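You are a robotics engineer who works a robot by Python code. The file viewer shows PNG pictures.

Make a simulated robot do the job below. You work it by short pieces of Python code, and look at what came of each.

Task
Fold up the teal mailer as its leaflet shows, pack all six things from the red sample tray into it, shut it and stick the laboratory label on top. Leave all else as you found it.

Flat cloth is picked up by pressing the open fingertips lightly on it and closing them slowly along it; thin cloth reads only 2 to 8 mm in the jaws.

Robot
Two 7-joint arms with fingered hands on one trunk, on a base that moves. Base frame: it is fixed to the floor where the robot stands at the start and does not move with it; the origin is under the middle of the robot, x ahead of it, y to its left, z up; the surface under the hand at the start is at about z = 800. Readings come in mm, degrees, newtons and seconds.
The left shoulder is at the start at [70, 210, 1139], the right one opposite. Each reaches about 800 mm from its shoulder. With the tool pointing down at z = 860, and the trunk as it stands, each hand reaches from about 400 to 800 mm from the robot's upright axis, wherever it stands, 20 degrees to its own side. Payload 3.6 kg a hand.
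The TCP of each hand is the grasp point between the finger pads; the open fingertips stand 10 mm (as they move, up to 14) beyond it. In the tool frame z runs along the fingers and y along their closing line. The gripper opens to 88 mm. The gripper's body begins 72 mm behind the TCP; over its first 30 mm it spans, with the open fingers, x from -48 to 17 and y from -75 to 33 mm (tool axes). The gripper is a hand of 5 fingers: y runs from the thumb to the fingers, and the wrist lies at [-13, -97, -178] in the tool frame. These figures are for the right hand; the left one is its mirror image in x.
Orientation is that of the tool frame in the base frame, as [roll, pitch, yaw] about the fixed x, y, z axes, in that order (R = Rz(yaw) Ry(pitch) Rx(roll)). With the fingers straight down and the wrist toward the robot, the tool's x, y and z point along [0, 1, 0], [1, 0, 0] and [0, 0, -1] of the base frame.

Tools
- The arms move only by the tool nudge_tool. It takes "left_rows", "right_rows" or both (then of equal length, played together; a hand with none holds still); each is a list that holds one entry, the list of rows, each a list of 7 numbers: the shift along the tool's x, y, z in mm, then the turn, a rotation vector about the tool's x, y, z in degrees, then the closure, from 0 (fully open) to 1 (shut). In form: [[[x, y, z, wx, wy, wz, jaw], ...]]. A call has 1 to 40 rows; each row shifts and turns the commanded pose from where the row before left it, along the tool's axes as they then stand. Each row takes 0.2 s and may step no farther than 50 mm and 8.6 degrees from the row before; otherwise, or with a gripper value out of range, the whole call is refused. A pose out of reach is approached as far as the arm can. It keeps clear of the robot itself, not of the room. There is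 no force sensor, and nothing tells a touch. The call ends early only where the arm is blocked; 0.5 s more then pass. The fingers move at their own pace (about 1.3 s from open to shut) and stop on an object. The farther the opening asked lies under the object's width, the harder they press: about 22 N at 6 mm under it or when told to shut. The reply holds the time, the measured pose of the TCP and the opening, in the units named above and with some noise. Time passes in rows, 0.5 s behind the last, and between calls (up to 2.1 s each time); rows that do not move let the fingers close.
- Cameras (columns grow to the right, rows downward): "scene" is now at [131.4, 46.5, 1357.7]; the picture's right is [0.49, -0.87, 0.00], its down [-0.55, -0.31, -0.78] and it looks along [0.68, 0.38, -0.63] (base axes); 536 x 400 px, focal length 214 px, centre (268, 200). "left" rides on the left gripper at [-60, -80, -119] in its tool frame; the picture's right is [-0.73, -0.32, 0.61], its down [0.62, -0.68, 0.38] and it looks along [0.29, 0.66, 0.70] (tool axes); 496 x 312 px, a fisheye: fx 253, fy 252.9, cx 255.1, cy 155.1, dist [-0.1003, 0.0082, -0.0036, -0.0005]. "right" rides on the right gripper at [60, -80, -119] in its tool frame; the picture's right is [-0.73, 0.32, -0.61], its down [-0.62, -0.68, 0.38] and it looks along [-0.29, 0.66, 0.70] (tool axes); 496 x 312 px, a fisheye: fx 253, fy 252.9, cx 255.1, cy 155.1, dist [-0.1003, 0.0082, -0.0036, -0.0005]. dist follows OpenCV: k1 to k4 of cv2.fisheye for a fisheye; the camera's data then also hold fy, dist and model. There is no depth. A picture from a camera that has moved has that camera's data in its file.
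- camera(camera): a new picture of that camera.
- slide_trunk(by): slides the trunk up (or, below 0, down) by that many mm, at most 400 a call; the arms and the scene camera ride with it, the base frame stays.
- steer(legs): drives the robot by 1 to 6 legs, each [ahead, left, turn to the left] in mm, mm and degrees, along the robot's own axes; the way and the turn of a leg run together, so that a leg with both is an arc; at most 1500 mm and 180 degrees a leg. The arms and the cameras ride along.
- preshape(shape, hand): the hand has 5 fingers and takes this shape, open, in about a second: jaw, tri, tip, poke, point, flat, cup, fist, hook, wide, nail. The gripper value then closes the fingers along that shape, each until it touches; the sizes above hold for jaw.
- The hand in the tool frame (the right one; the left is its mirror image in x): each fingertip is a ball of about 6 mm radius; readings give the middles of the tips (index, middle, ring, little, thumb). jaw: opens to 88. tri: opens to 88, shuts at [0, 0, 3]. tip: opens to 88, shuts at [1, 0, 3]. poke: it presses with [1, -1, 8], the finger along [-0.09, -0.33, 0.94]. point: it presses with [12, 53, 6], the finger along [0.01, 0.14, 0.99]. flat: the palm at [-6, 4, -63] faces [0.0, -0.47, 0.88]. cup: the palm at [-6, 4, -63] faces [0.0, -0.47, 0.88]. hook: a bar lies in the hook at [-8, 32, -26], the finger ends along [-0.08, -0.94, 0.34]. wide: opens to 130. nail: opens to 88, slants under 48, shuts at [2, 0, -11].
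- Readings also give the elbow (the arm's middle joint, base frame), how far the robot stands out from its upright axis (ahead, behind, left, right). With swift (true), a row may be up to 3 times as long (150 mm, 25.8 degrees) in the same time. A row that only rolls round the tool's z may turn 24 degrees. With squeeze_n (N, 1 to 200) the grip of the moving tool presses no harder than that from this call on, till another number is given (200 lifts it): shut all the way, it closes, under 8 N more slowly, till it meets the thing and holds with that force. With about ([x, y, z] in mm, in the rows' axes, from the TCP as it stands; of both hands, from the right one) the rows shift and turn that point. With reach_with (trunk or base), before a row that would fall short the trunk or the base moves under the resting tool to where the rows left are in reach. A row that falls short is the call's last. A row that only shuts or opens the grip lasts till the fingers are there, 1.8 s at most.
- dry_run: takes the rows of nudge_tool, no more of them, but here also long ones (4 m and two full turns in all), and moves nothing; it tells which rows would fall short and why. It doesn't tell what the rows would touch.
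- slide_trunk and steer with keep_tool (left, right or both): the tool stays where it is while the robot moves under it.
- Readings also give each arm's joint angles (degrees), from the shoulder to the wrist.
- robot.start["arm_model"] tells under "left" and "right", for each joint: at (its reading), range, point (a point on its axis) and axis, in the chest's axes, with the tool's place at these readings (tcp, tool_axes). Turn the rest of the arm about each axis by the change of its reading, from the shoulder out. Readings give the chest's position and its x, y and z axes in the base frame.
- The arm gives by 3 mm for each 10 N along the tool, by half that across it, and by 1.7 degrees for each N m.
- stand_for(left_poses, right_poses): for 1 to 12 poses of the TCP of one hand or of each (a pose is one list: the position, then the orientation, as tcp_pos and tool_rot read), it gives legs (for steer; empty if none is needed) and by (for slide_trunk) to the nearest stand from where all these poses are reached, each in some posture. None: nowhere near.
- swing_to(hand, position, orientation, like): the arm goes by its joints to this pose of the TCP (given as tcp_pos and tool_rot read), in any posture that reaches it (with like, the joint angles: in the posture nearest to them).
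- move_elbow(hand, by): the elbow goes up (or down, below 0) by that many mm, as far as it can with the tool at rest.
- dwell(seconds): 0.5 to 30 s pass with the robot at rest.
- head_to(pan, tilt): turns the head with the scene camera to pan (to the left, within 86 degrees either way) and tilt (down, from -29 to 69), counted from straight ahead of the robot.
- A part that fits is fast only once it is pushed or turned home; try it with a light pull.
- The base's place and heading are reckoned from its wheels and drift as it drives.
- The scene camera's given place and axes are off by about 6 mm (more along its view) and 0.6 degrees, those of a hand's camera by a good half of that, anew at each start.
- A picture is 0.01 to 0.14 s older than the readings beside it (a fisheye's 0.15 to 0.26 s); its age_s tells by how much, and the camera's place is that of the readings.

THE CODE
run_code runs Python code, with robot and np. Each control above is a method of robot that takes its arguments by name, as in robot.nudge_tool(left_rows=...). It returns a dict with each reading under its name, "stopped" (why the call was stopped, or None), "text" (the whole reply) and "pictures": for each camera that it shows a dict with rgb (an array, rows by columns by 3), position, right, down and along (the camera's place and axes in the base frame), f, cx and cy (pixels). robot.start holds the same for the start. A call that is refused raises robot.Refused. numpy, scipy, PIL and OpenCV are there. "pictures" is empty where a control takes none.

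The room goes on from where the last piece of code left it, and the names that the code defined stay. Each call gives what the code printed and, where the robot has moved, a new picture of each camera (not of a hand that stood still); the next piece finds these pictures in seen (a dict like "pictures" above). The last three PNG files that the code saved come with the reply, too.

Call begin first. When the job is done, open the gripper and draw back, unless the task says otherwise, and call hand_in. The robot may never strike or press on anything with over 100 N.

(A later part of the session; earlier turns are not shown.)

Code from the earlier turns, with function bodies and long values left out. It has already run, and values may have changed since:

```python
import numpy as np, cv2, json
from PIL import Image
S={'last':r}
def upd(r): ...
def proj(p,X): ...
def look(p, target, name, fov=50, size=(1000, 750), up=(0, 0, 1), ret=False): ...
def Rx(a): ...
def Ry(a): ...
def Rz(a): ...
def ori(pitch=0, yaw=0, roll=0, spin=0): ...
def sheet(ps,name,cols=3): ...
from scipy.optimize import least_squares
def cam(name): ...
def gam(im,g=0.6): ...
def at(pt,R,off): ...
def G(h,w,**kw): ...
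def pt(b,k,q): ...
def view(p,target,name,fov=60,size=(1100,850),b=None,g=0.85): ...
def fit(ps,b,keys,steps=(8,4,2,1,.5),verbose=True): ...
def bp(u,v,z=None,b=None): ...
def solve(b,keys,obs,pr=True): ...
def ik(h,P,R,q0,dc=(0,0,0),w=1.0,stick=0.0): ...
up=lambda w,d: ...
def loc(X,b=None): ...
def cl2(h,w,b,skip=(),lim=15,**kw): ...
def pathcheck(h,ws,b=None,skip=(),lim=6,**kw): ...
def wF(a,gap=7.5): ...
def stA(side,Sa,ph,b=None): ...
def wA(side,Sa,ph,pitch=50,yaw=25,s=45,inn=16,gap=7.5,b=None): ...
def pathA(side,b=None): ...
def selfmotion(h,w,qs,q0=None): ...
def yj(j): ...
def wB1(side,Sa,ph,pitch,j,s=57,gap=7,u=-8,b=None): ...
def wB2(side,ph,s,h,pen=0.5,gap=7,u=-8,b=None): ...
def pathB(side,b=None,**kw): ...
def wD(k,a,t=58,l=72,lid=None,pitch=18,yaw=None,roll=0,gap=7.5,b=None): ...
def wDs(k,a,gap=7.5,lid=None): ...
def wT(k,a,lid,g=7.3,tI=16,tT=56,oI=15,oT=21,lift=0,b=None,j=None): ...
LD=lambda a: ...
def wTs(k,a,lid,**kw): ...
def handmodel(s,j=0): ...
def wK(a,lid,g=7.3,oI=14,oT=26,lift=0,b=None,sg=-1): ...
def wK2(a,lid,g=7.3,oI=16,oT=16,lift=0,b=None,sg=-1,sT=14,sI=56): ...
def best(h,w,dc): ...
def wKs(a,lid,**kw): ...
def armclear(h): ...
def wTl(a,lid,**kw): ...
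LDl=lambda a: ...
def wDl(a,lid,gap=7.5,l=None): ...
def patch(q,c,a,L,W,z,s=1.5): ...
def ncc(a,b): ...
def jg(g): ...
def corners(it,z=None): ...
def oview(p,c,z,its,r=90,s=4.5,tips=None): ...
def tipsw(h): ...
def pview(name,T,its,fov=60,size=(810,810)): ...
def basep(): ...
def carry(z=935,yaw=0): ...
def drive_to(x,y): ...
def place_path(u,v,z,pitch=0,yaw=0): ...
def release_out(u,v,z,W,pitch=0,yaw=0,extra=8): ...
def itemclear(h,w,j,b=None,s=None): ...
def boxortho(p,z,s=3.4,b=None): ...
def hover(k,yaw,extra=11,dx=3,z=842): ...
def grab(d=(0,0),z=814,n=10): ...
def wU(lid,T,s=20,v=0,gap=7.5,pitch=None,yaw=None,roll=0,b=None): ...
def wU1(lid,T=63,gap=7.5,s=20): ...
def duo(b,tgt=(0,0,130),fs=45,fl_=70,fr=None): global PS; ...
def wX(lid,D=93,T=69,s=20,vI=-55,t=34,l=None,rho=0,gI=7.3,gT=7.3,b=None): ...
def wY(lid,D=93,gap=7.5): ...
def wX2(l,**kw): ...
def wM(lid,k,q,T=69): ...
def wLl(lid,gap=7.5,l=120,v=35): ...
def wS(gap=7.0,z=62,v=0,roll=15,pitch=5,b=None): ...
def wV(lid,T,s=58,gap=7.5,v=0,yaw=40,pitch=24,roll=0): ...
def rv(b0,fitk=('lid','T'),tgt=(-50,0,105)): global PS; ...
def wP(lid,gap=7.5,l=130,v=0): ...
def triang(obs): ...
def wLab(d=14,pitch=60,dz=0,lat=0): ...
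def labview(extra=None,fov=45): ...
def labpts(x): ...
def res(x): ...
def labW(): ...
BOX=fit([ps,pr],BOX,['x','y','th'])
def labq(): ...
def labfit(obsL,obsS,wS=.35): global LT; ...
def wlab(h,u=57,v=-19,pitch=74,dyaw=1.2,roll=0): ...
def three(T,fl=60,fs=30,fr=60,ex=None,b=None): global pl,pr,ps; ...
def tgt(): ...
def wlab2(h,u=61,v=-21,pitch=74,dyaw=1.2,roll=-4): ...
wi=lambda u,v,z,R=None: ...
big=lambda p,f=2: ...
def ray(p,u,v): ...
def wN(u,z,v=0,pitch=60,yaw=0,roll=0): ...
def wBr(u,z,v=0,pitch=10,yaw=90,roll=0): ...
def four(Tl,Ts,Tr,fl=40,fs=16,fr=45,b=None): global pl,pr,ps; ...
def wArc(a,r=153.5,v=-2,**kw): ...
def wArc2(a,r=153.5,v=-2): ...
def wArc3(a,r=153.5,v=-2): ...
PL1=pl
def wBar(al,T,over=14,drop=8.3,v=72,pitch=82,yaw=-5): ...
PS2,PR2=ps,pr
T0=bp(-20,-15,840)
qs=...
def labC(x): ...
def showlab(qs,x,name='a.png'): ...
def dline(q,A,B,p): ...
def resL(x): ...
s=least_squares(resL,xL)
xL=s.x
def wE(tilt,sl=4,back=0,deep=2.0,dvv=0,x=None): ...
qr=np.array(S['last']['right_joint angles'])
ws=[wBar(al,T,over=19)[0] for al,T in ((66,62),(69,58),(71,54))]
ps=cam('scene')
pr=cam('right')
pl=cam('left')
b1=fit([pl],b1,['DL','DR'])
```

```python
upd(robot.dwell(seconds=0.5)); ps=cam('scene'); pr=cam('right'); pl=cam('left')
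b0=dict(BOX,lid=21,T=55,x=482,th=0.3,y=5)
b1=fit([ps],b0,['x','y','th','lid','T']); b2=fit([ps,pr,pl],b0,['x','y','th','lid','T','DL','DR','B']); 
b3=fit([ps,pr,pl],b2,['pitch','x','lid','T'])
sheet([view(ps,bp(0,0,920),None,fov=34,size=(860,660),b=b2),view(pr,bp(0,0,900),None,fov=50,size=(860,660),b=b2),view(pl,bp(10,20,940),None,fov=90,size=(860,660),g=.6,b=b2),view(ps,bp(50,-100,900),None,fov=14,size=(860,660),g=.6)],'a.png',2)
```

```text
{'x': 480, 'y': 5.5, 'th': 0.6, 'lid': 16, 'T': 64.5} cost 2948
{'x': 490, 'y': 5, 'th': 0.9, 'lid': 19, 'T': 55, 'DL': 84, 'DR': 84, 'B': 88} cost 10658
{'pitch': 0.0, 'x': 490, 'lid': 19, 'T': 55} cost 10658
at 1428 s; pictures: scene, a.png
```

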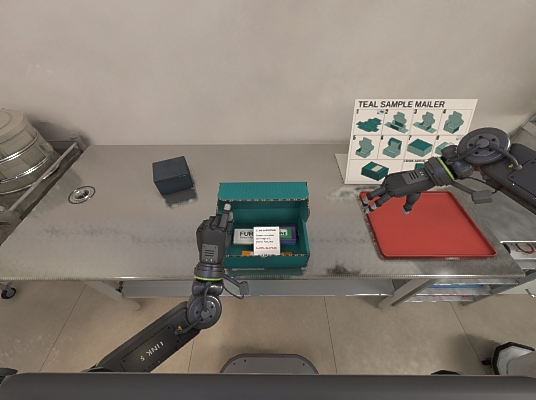

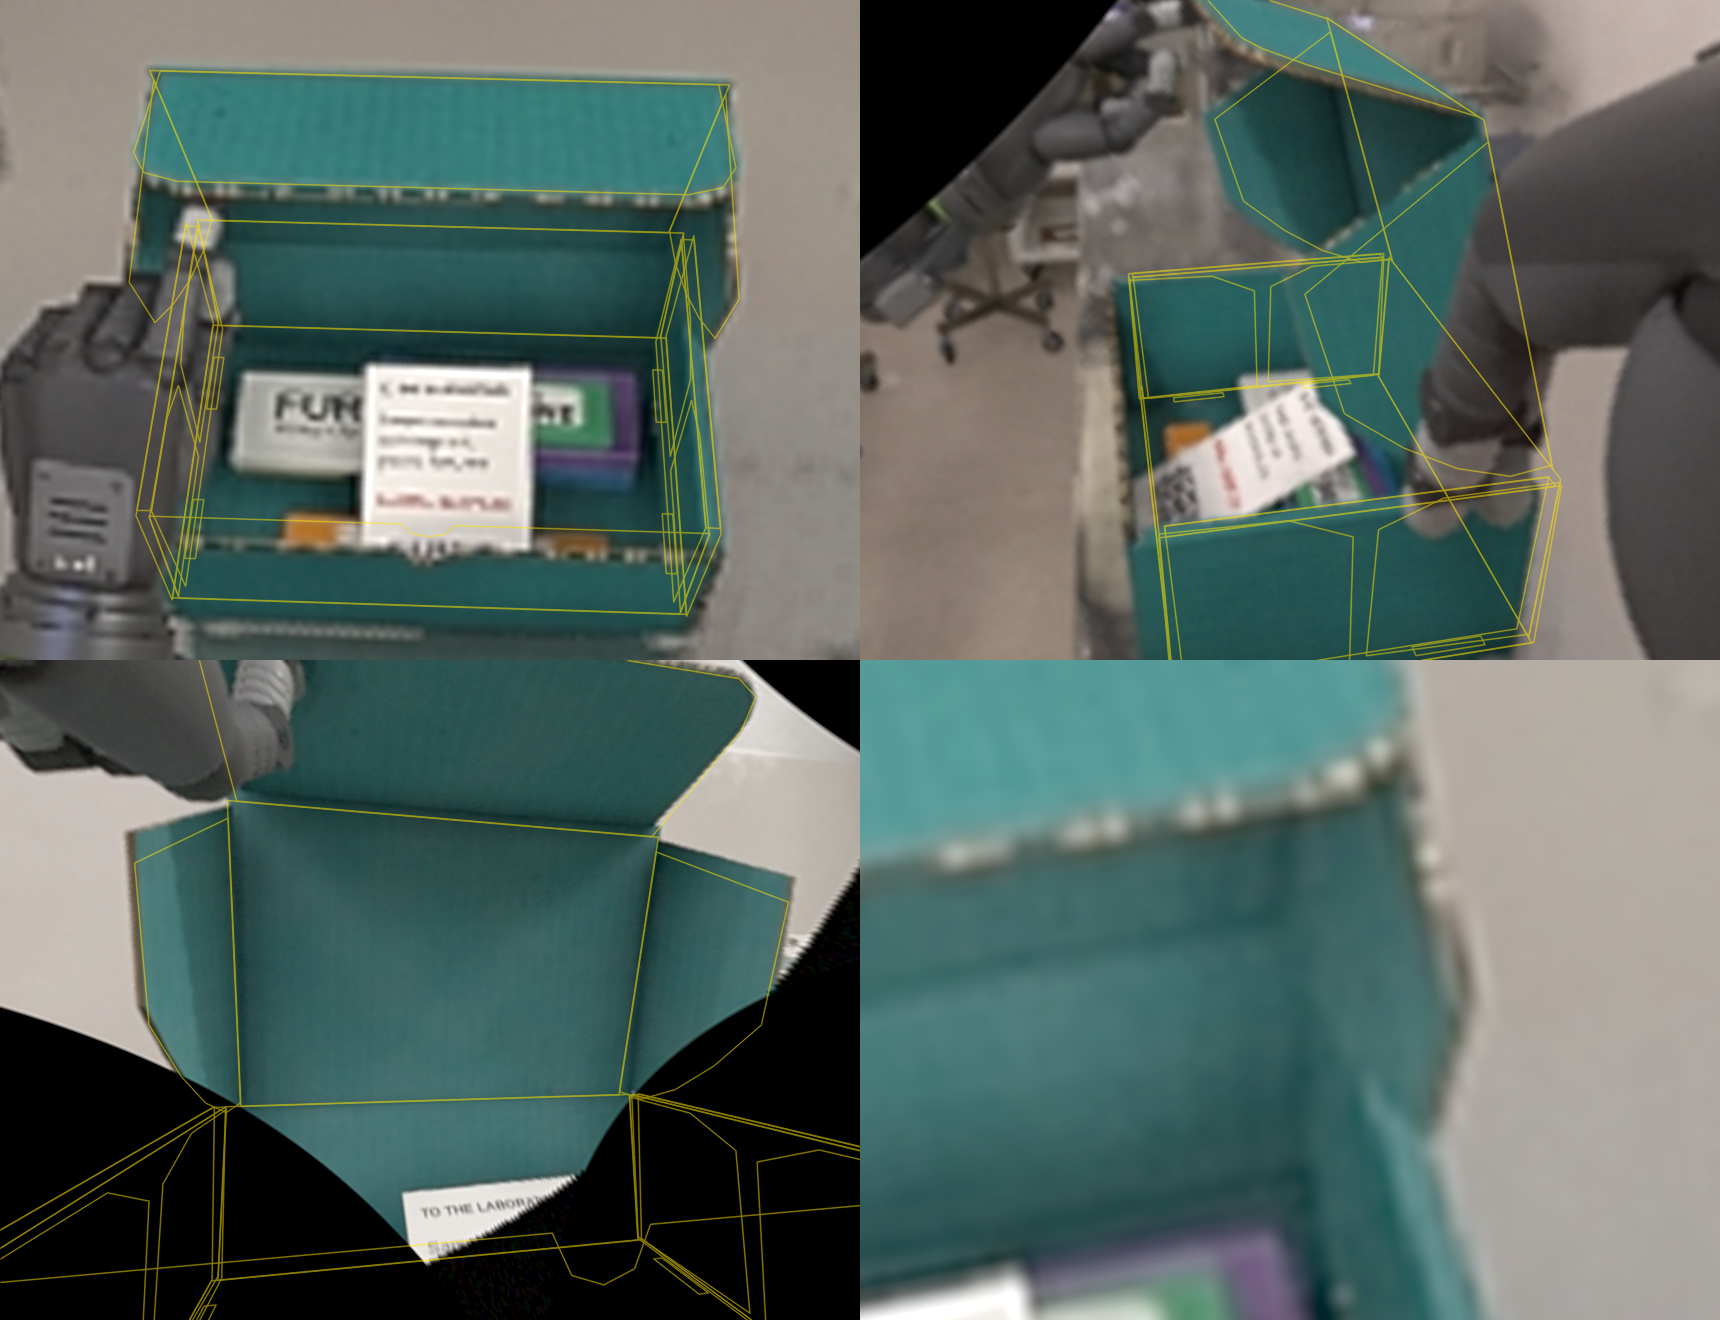

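```python
qS=look(ps,bp(0,0,920),None,fov=34,size=(860,660)); qR=look(pr,bp(0,0,900),None,fov=50,size=(860,660))
obs=[(qS,'F',(84,115,0),(716,553)),(qS,'F',(72,0,0),(422,563)),(qS,'lid',(148,108,0),(150,76)),(qS,'lid',(148,-108,0),(732,83)),(qS,'T',(78,84,0),(182,190)),(qS,'T',(78,-84,0),(690,203)),
     (qR,'F',(84,-115,0),(258,281)),(qR,'F',(84,115,0),(272,540)),(qR,'lid',(148,-108,0),(622,120))]
b2=solve(dict(BOX,lid=18,T=57,x=481,th=0.5,y=5,DL=84,DR=84),['x','y','th','lid','T'],obs)
old=dict(BOX); BOX.update(b2)
T0=bp(-20,-15,840)
qs=[look(pl,T0,None,fov=40,size=(800,700)),look(ps,T0,None,fov=14,size=(800,700)),look(pr,T0,None,fov=24,size=(800,700))]
showlab(qs,xL)
sheet([view(ps,bp(0,0,920),None,fov=34,size=(860,660),b=BOX),view(pr,bp(0,0,900),None,fov=50,size=(860,660),b=BOX)],'b.png',2)
```

```text
{'x': 480.5, 'y': 3.7, 'th': 1.0, 'lid': 16.1, 'T': 60.2} res [-1.5  0.4  8.1 -5.3  0.4 -4.4  1.   2.1 -2.8  0.5  1.7  0.2 -6.3 -2.   0.5 -5.1 -2.1 -4. ]
at 1428 s; pictures: a.png, b.png
```

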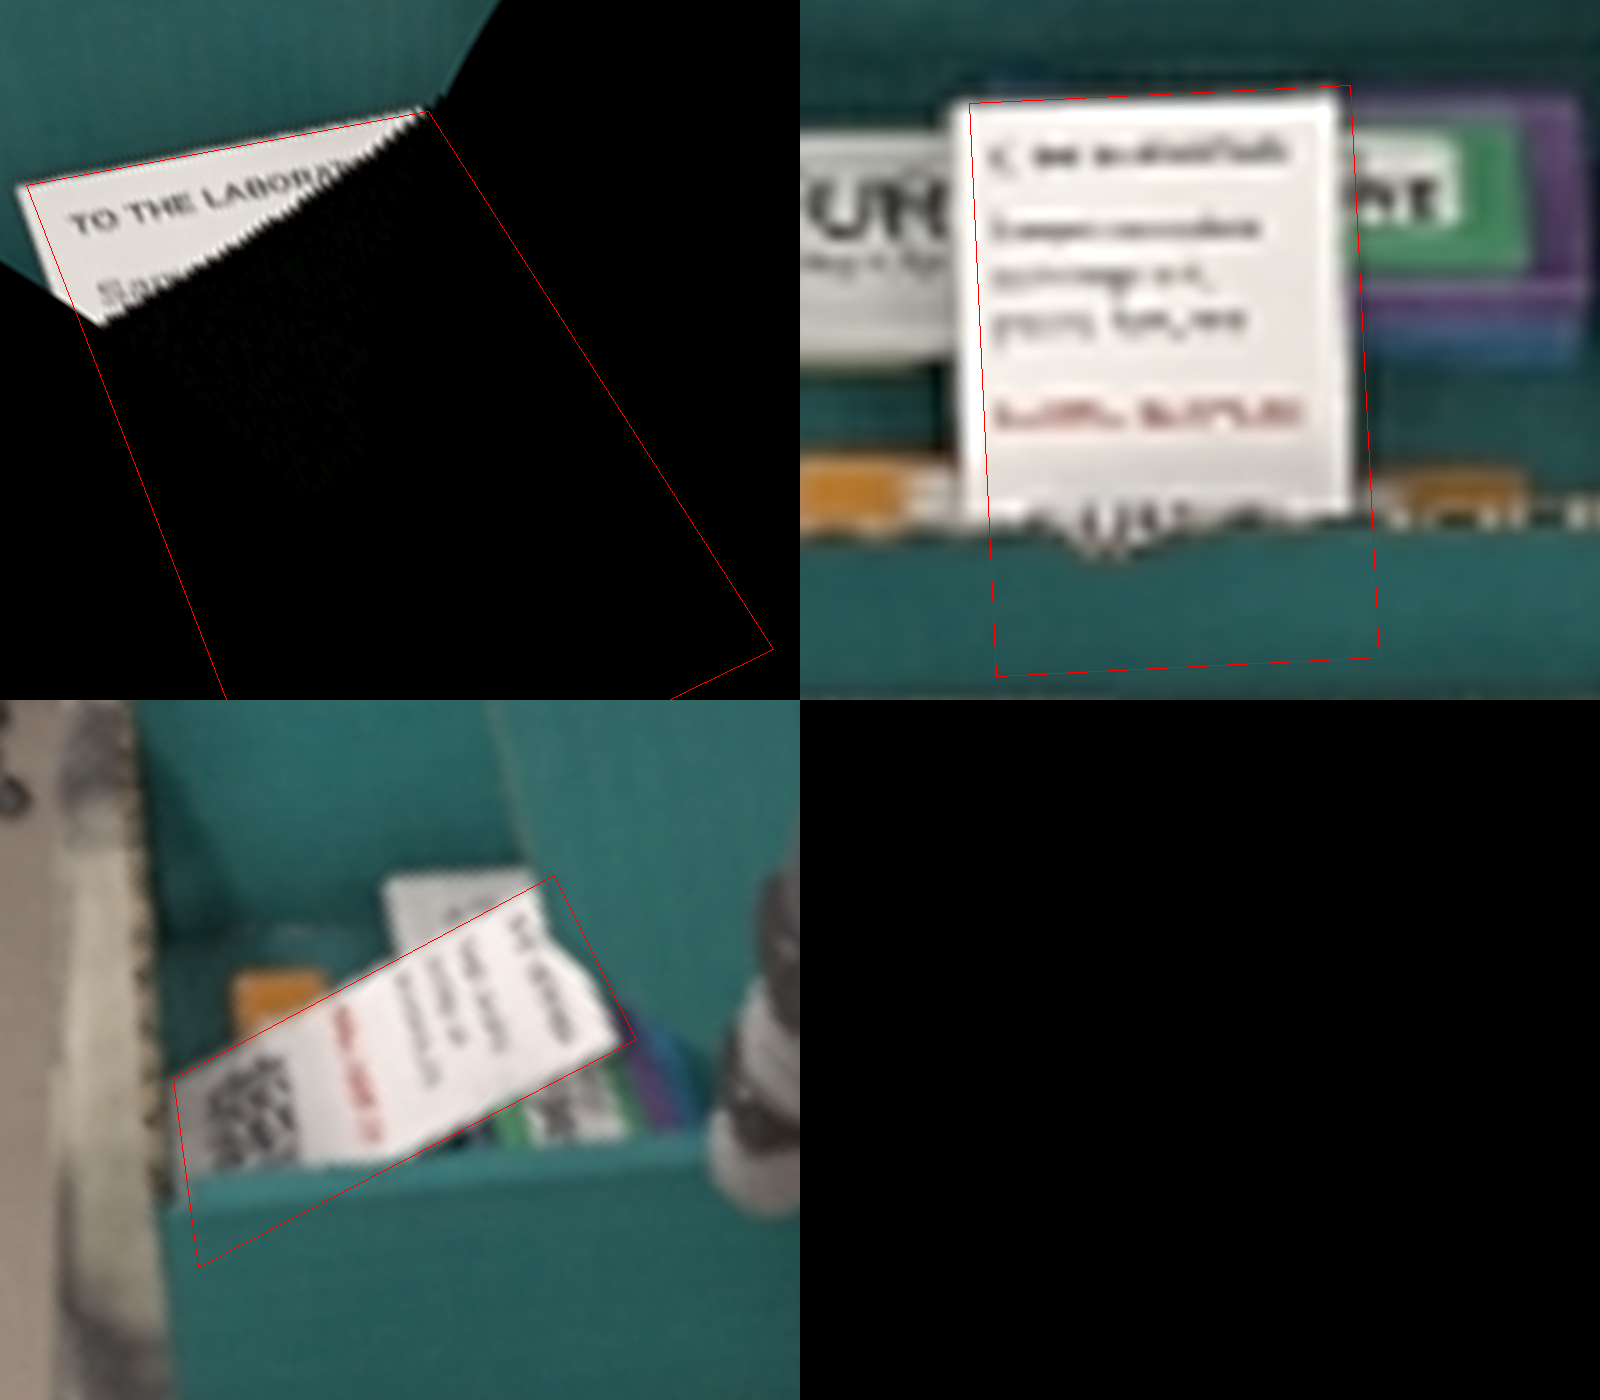

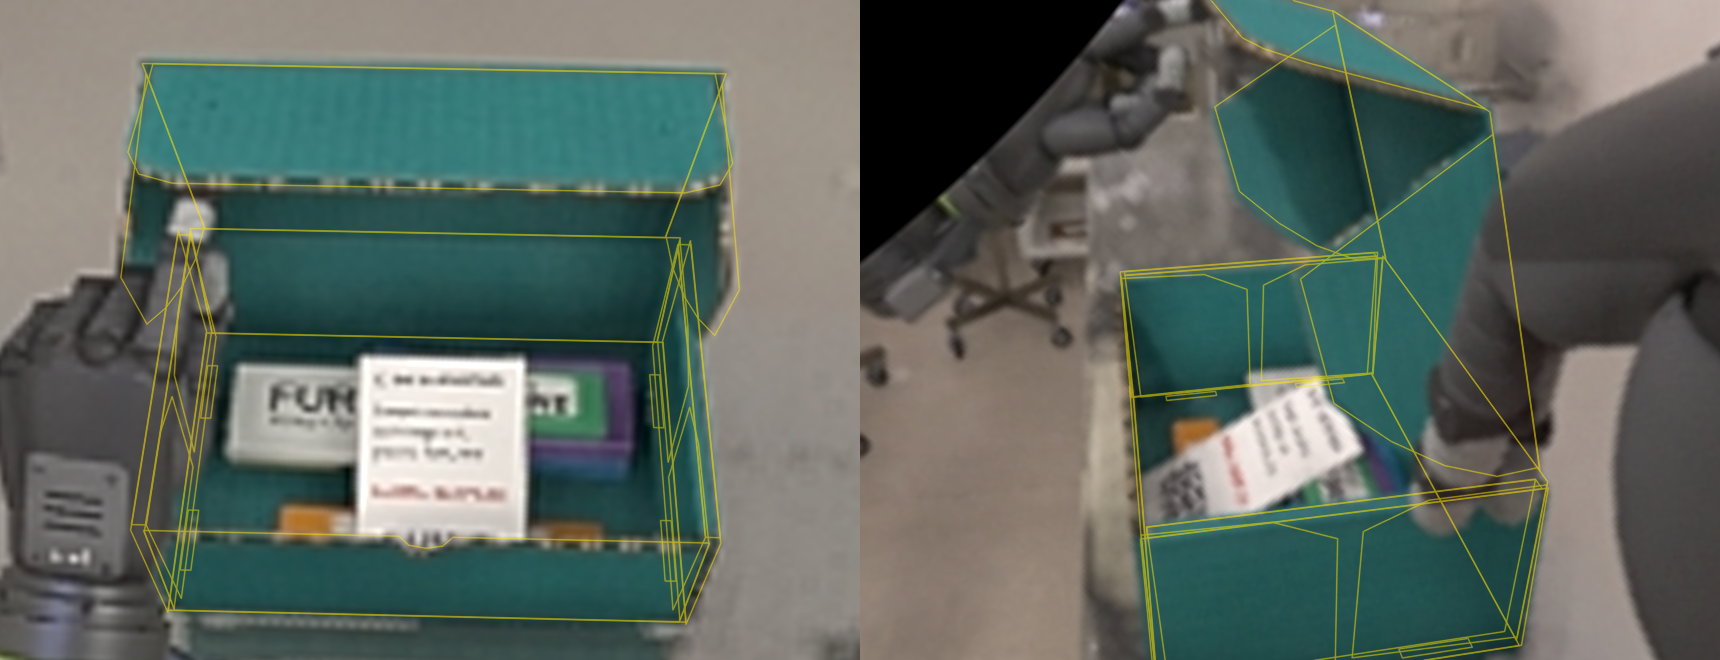

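```python
xL[1]+=1.5
qr=np.array(S['last']['right_joint angles'])
for tilt in (20,24,28):
    w=wE(tilt,-4); q,e,m,_=ik('right',*w,qr); print(tilt,'e%.0f m%.0f'%(e,m),q.round(),cl2('right',w,BOX,lim=20,s='tri',j=0))
R24=wE(24,-4)[1]
ws=[(np.array([420,-250,975.]),wE(12,-4)[1]),up(wE(24,-4,back=110),(0,-110,5)),wE(24,-4,back=100),wE(24,-4,back=40)]
pathcheck('right',ws+[wE(24,-4)],lim=20)
G('right',ws+[wE(24,-4)],step=15,ang=4,dry=True)
```

```text
20 e0 m24 [  37.   31.  -64.  110. -131.   57.  146.] [(-2.4, 'T', 'wrist2'), (-0.5, 'DR', 'wrist2'), (11.5, 'F', 'palm'), (16.6, 'F', 'f0'), (17.7, 'F', 'thb')]
24 e0 m23 [  32.   30.  -60.  112. -137.   58.  143.] [(6.6, 'F', 'palm'), (7.5, 'T', 'wrist2'), (7.6, 'DR', 'wrist2'), (11.8, 'F', 'f0'), (13.0, 'F', 'thb')]
28 e0 m22 [  26.   28.  -55.  114. -142.   59.  139.] [(1.6, 'F', 'palm'), (7.1, 'F', 'f0'), (8.3, 'F', 'thb'), (16.6, 'DR', 'wrist2'), (18.3, 'base', 'f0')]
right path 30 steps; worst [((3.6, 'T', 'wrist2'), 27), ((4.0, 'T', 'wrist2'), 28), ((6.3, 'T', 'wrist2'), 26), ((6.6, 'F', 'palm'), 29)]
30 rows: ['every row is in reach']
at 1431 s; pictures: scene
```

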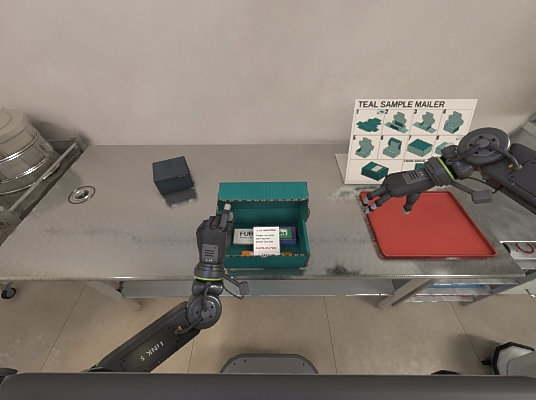

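```python
ws=[(np.array([420,-250,975.]),wE(12,-4)[1]),up(wE(27,-2,back=110),(0,-110,5)),wE(27,-2,back=100),wE(27,-2,back=45)]
pathcheck('right',ws+[wE(26,-3,back=20),wE(24.5,-4)],lim=20)
G('right',ws,step=15,ang=4)
def gripview(x=None):
    global pl,ps,pr,qs
    pl=cam('left'); ps=cam('scene'); pr=cam('right'); x=xL if x is None else x; T0=labC(x)[2]+[0,0,10]; ims=[]
    qs=[look(pr,T0,None,fov=60,size=(860,660)),look(ps,T0,None,fov=18,size=(860,660)),look(pl,T0+[0,0,40],None,fov=70,size=(860,660)),look(ps,bp(-30,-30,950),None,fov=50,size=(860,660))]
    for i,q in enumerate(qs):
        im=gam(q['rgb'],.75).copy()
        if i<3:
            cv2.polylines(im,[np.round(proj(q,labC(x)[0])).astype(np.int32)],True,(255,0,0),1)
            for t in tipsw('right')[[0,1,4]]: cv2.circle(im,tuple(np.round(proj(q,t)).astype(int)),4,(0,255,255),1)
        ims.append(im)
    sheet(ims,'a.png',2); C,Rl,c=labC(x); print('tips in label frame',((tipsw('right')[[0,1,4]]-c)@Rl).round(1).tolist())
gripview()
```

```text
right path 31 steps; worst [((6.0, 'F', 'palm'), 30), ((8.1, 'T', 'wrist2'), 29), ((9.1, 'T', 'wrist2'), 28), ((9.4, 'F', 'f0'), 24)]
right [433.5, -7.0, 873.9] [-179.5, 27.0, -177.3] gap 86.8 err [-1.8 -1.4  0.9] [ 0.   0.  -0.2] q [38.9, 35.6, -66.5, 123.2, -140.1, 59.1, 154.5] elb [266.8, -375.8, 999.0]
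tips in label frame [[-9.9, 45.7, 44.2], [4.1, 49.2, 43.2], [-3.3, -51.5, 46.3]]
at 1440 s; pictures: scene, right, a.png
```

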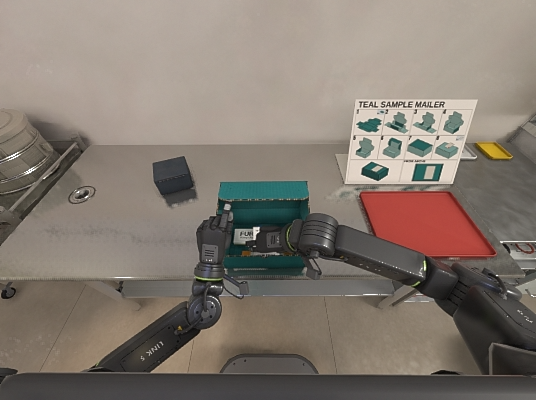

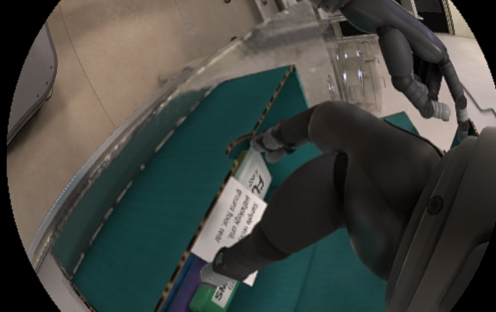

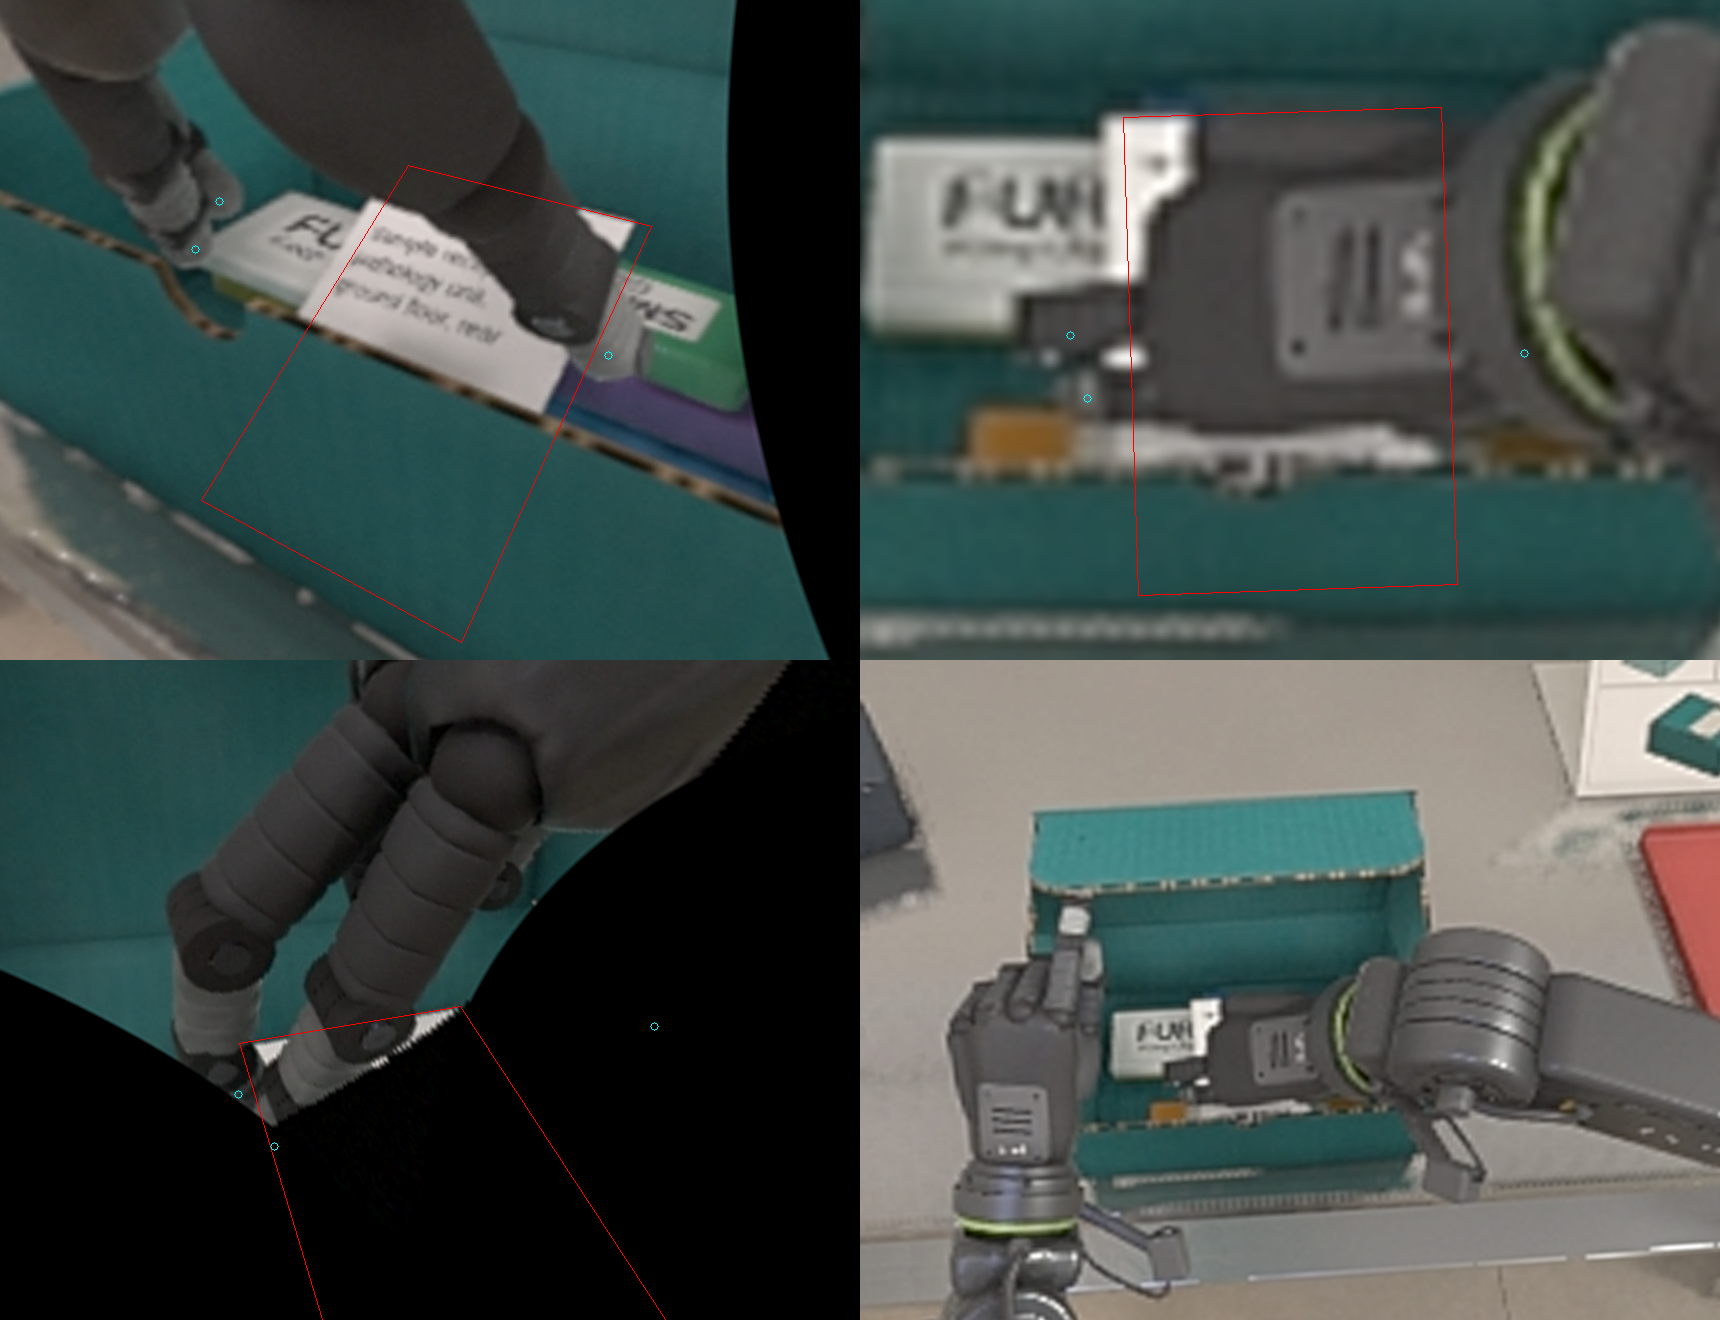

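```python
Tz=labC(xL)[2]+labC(xL)[1][:,0]*25
qz=look(pr,Tz,None,fov=40,size=(1200,950)); im=gam(qz['rgb'],.7).copy()
cv2.polylines(im,[np.round(proj(qz,labC(xL)[0])).astype(np.int32)],True,(255,0,0),1)
# automatic edge points
def edgepts(q,A,B,ts,inward,span=45):
    g=cv2.GaussianBlur(q['rgb'].astype(np.float32).min(2),(0,0),2); out=[]
    for t in ts:
        p=proj(q,A+(B-A)*t); n=proj(q,A+(B-A)*t+inward)-p; n/=np.linalg.norm(n); s=np.arange(-span,span,.5)
        P=(p+s[:,None]*n).astype(np.float32); v=cv2.remap(g,P[:,0][None],P[:,1][None],cv2.INTER_LINEAR)[0]; d=np.gradient(v); i=d.argmax(); out.append((P[i],d[i]))
    return out
C,Rl,c=labC(xL)
EL=edgepts(qz,C[0],C[3],np.linspace(.52,.86,12),-Rl[:,1]); ER=edgepts(qz,C[1],C[2],np.linspace(.55,.98,14),Rl[:,1]); EF=edgepts(qz,C[2],C[3],np.linspace(.08,.25,5),-Rl[:,0])
for E in (EL,ER,EF):
    print([(p.round().tolist(),round(float(d),1)) for p,d in E])
    for p,d in E: cv2.circle(im,tuple(np.round(p).astype(int)),3,(0,255,0),1)
Image.fromarray(im).save('a.png')
```

```text
[([225.0, 537.0], 2.5), ([239.0, 514.0], 1.9), ([310.0, 510.0], 2.0), ([335.0, 490.0], 1.3), ([281.0, 448.0], 1.3), ([339.0, 439.0], 2.2), ([305.0, 405.0], 4.1), ([320.0, 384.0], 1.5), ([330.0, 363.0], 1.9), ([342.0, 342.0], 2.6), ([352.0, 321.0], 5.3), ([366.0, 301.0], 4.7)]
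[([796.0, 691.0], 4.0), ([807.0, 662.0], 4.2), ([819.0, 633.0], 3.1), ([883.0, 620.0], 0.0), ([925.0, 600.0], 0.3), ([916.0, 566.0], 0.3), ([905.0, 532.0], 0.4), ([953.0, 515.0], 1.0), ([951.0, 485.0], 0.7), ([957.0, 458.0], 0.8), ([933.0, 424.0], 0.3), ([920.0, 393.0], 3.4), ([929.0, 368.0], 6.2), ([940.0, 344.0], 6.3)]
[([934.0, 327.0], 6.5), ([909.0, 321.0], 5.8), ([884.0, 315.0], 6.6), ([860.0, 310.0], 6.5), ([835.0, 305.0], 6.1)]
at 1440 s; pictures: a.png
```

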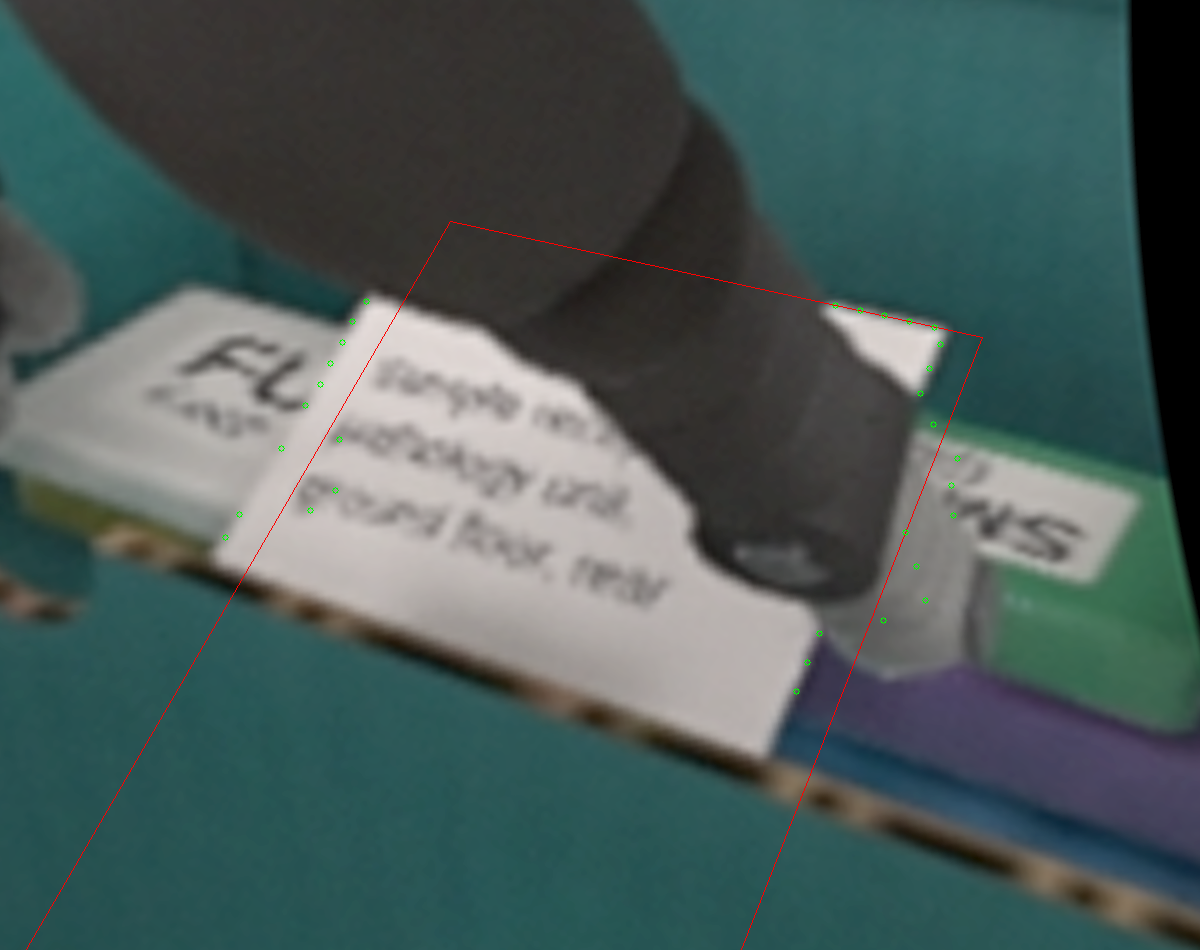

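```python
x0=xL.copy()
def resZ(x):
    C=labC(x)[0]
    e=[dline(qz,C[0],C[3],p) for p in ((225,537),(239,514),(281,448),(352,321),(366,301))]
    e+=[dline(qz,C[1],C[2],p) for p in ((768,755),(796,691),(807,662),(819,633),(929,368),(940,344))]
    e+=[dline(qz,C[2],C[3],p) for p in ((934,327),(884,315),(835,305))]
    return np.r_[e,(x-x0)*np.array([.8,.1,.8,1,2,3])]
s=least_squares(resZ,x0); xL=s.x; print(x0.round(1),xL.round(1),s.fun.round(1)); print([loc(c).round(1) for c in labC(xL)[0]])
# FUR front top edge / green front edge on the label
C,Rl,c=labC(xL)
for nm,p in (('FUR front edge at label',(250,497)),):
    d=ray(qz,*p); o=np.array(pr['position']); X=o+d*((c-o)@Rl[:,2])/(d@Rl[:,2]); print(nm,((X-c)@Rl).round(1))
```

```text
[-22.9  -8.2  32.3   1.9  27.1  -0.5] [-24.1  -3.5  32.8   1.3  27.5  -0.3] [-0.3 -0.   2.2 -2.  -0.3 -0.7  0.7 -0.3 -0.3 -0.   0.9 -0.2  0.5 -0.5 -1.   0.5  0.4 -0.6  0.9  0.5]
[array([-75.4,  33.3,   6.3]), array([-73.9, -42.6,   6.7]), array([ 27.2, -40.3,  59.4]), array([25.6, 35.7, 59. ])]
FUR front edge at label [ 8.5 37.9 -0. ]
at 1440 s; pictures: none, as the robot has not moved
```

```python
for tilt in (21,23,25): print(tilt,cl2('right',wE(tilt,-6.5),BOX,lim=15))
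ws=[wE(26,-4,back=30,dvv=1.5),wE(24.5,-5.5,back=16,dvv=1.5)]
pathcheck('right',ws,lim=12)
G('right',ws,step=4,ang=1.5)
gripview()
```

```text
21 [(2.5, 'T', 'wrist2'), (5.2, 'DR', 'wrist2'), (7.2, 'F', 'palm'), (12.2, 'F', 'f0'), (12.8, 'F', 'thb')]
23 [(4.7, 'F', 'palm'), (7.5, 'T', 'wrist2'), (9.5, 'DR', 'wrist2'), (9.8, 'F', 'f0'), (10.4, 'F', 'thb')]
25 [(2.3, 'F', 'palm'), (7.4, 'F', 'f0'), (8.1, 'F', 'thb'), (12.8, 'T', 'wrist2'), (14.0, 'DR', 'wrist2')]
right path 3 steps; worst [((6.6, 'T', 'wrist2'), 2), ((8.3, 'F', 'f0'), 1), ((8.7, 'F', 'f0'), 0)]
right [444.3, 1.6, 848.0] [-179.9, 24.5, -177.4] gap 86.8 err [-0.4  0.7  1.7] [0.2 0.  0.4] q [38.0, 33.4, -67.1, 117.0, -138.0, 56.0, 151.6] elb [269.9, -366.4, 986.6]
tips in label frame [[-11.4, 49.2, 15.9], [2.5, 52.7, 14.2], [-3.9, -48.0, 16.8]]
at 1446 s; pictures: scene, right, a.png
```

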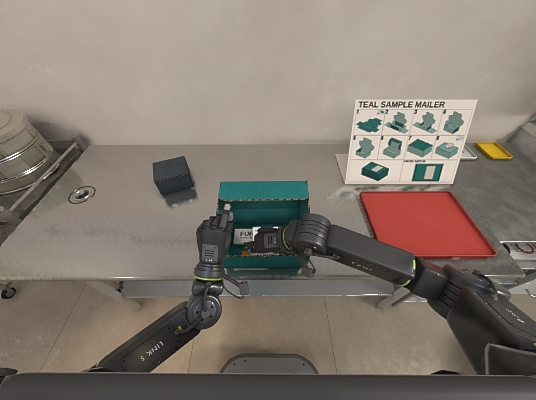

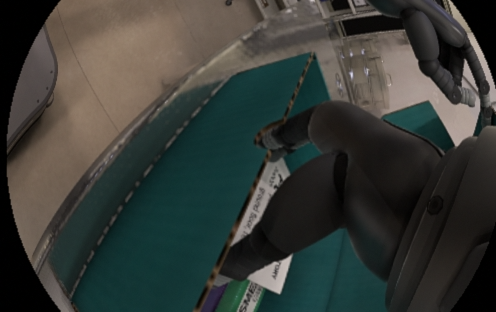

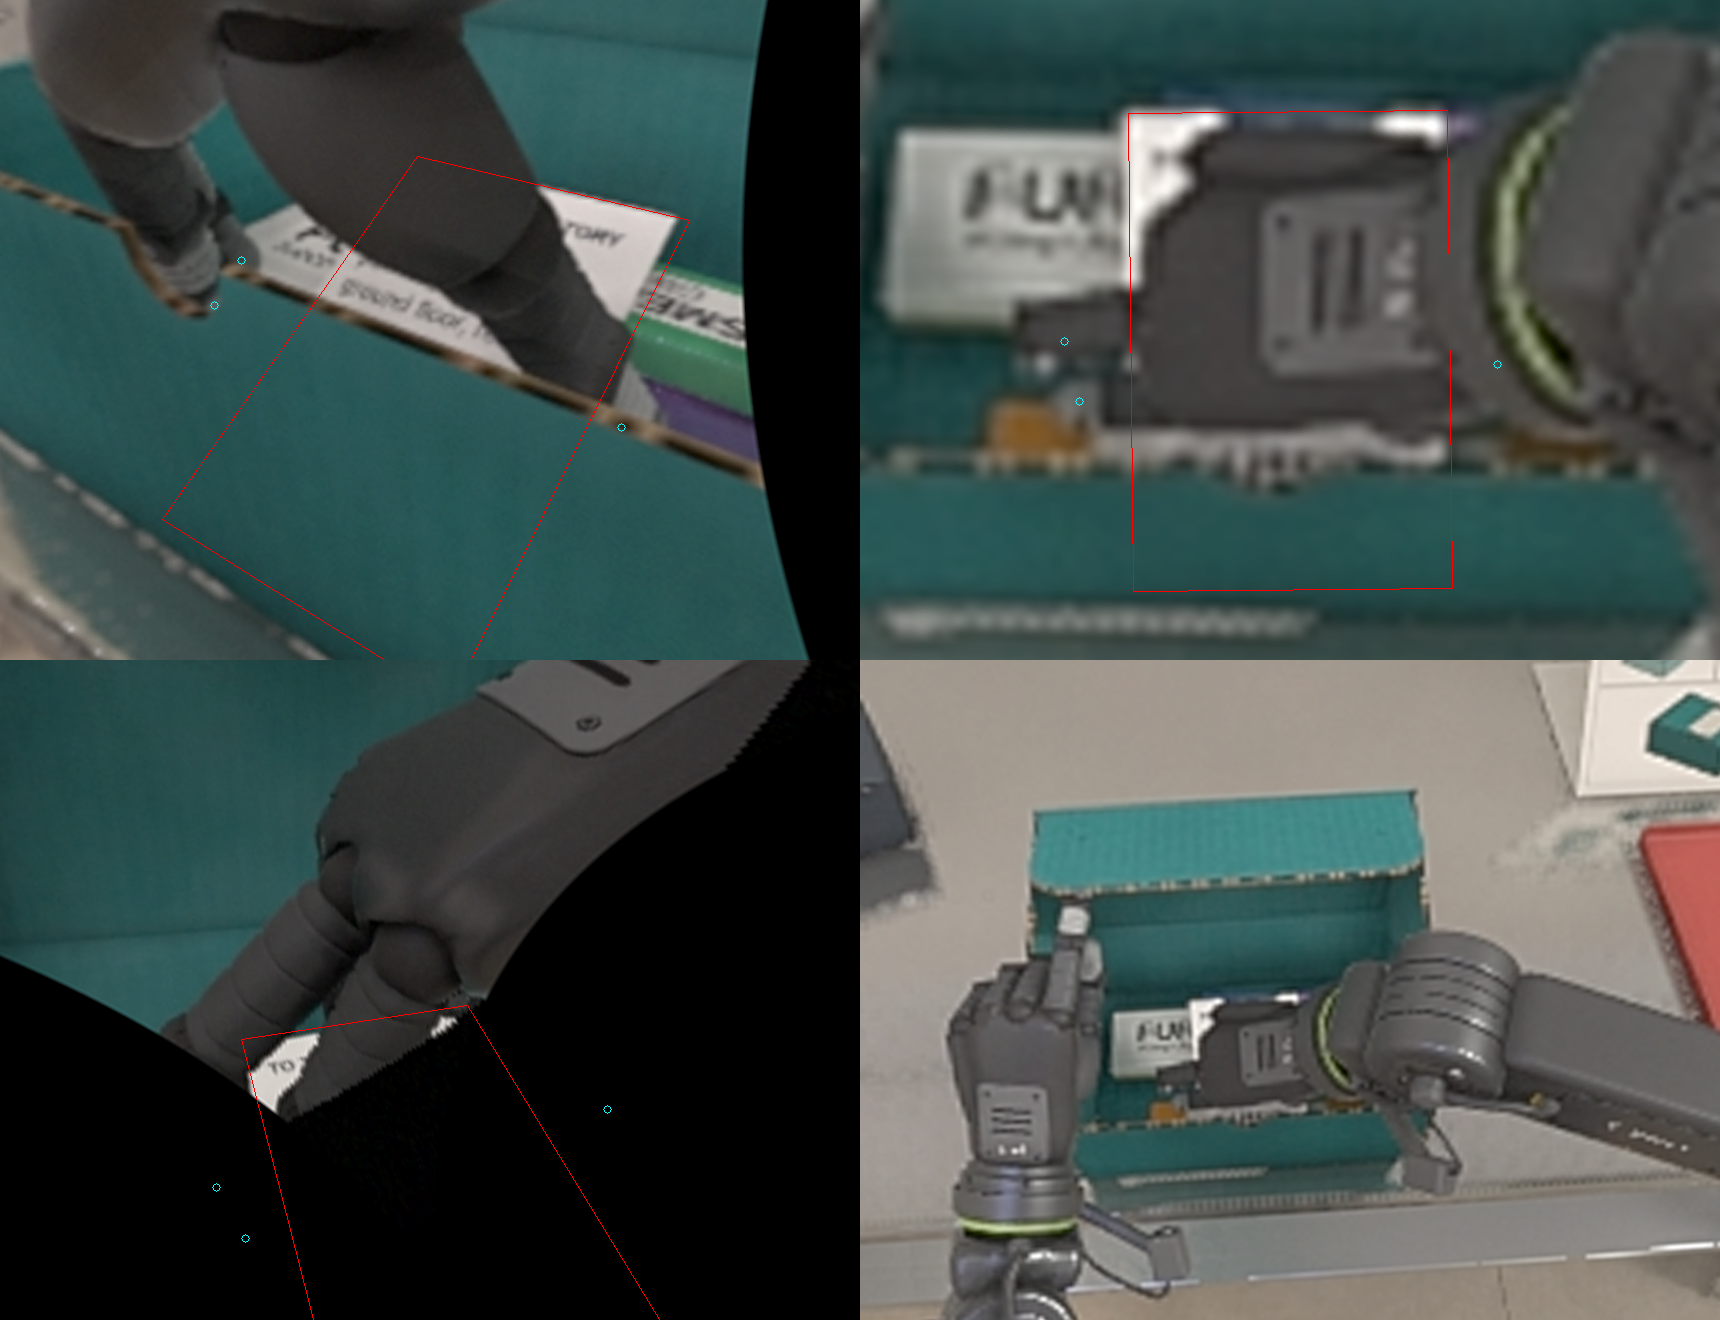

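```python
xL[1]+=1
G('right',[wE(23.5,-7,back=6,dvv=1),wE(23,-7.5,back=0,dvv=1,deep=2.5)],step=2,ang=1)
gripview(); print(S['last']['right_fingertips'])
```

```text
right [447.9, 1.5, 831.6] [-179.9, 22.9, -177.5] gap 86.8 err [-1.8 -0.   1.2] [0.2 0.1 0.2] q [37.6, 32.5, -67.3, 113.2, -136.0, 54.3, 149.4] elb [270.8, -363.3, 986.5]
tips in label frame [[-15.8, 48.0, -0.1], [-1.9, 51.6, -2.2], [-8.4, -49.2, 0.7]]
[[6.9, 47.0, 2.9], [-7.1, 50.5, 3.9], [-21.1, -5.9, -46.1], [-30.6, -6.6, -52.2], [-0.1, -50.2, 1.0]]
at 1452 s; pictures: scene, right, left, a.png
```

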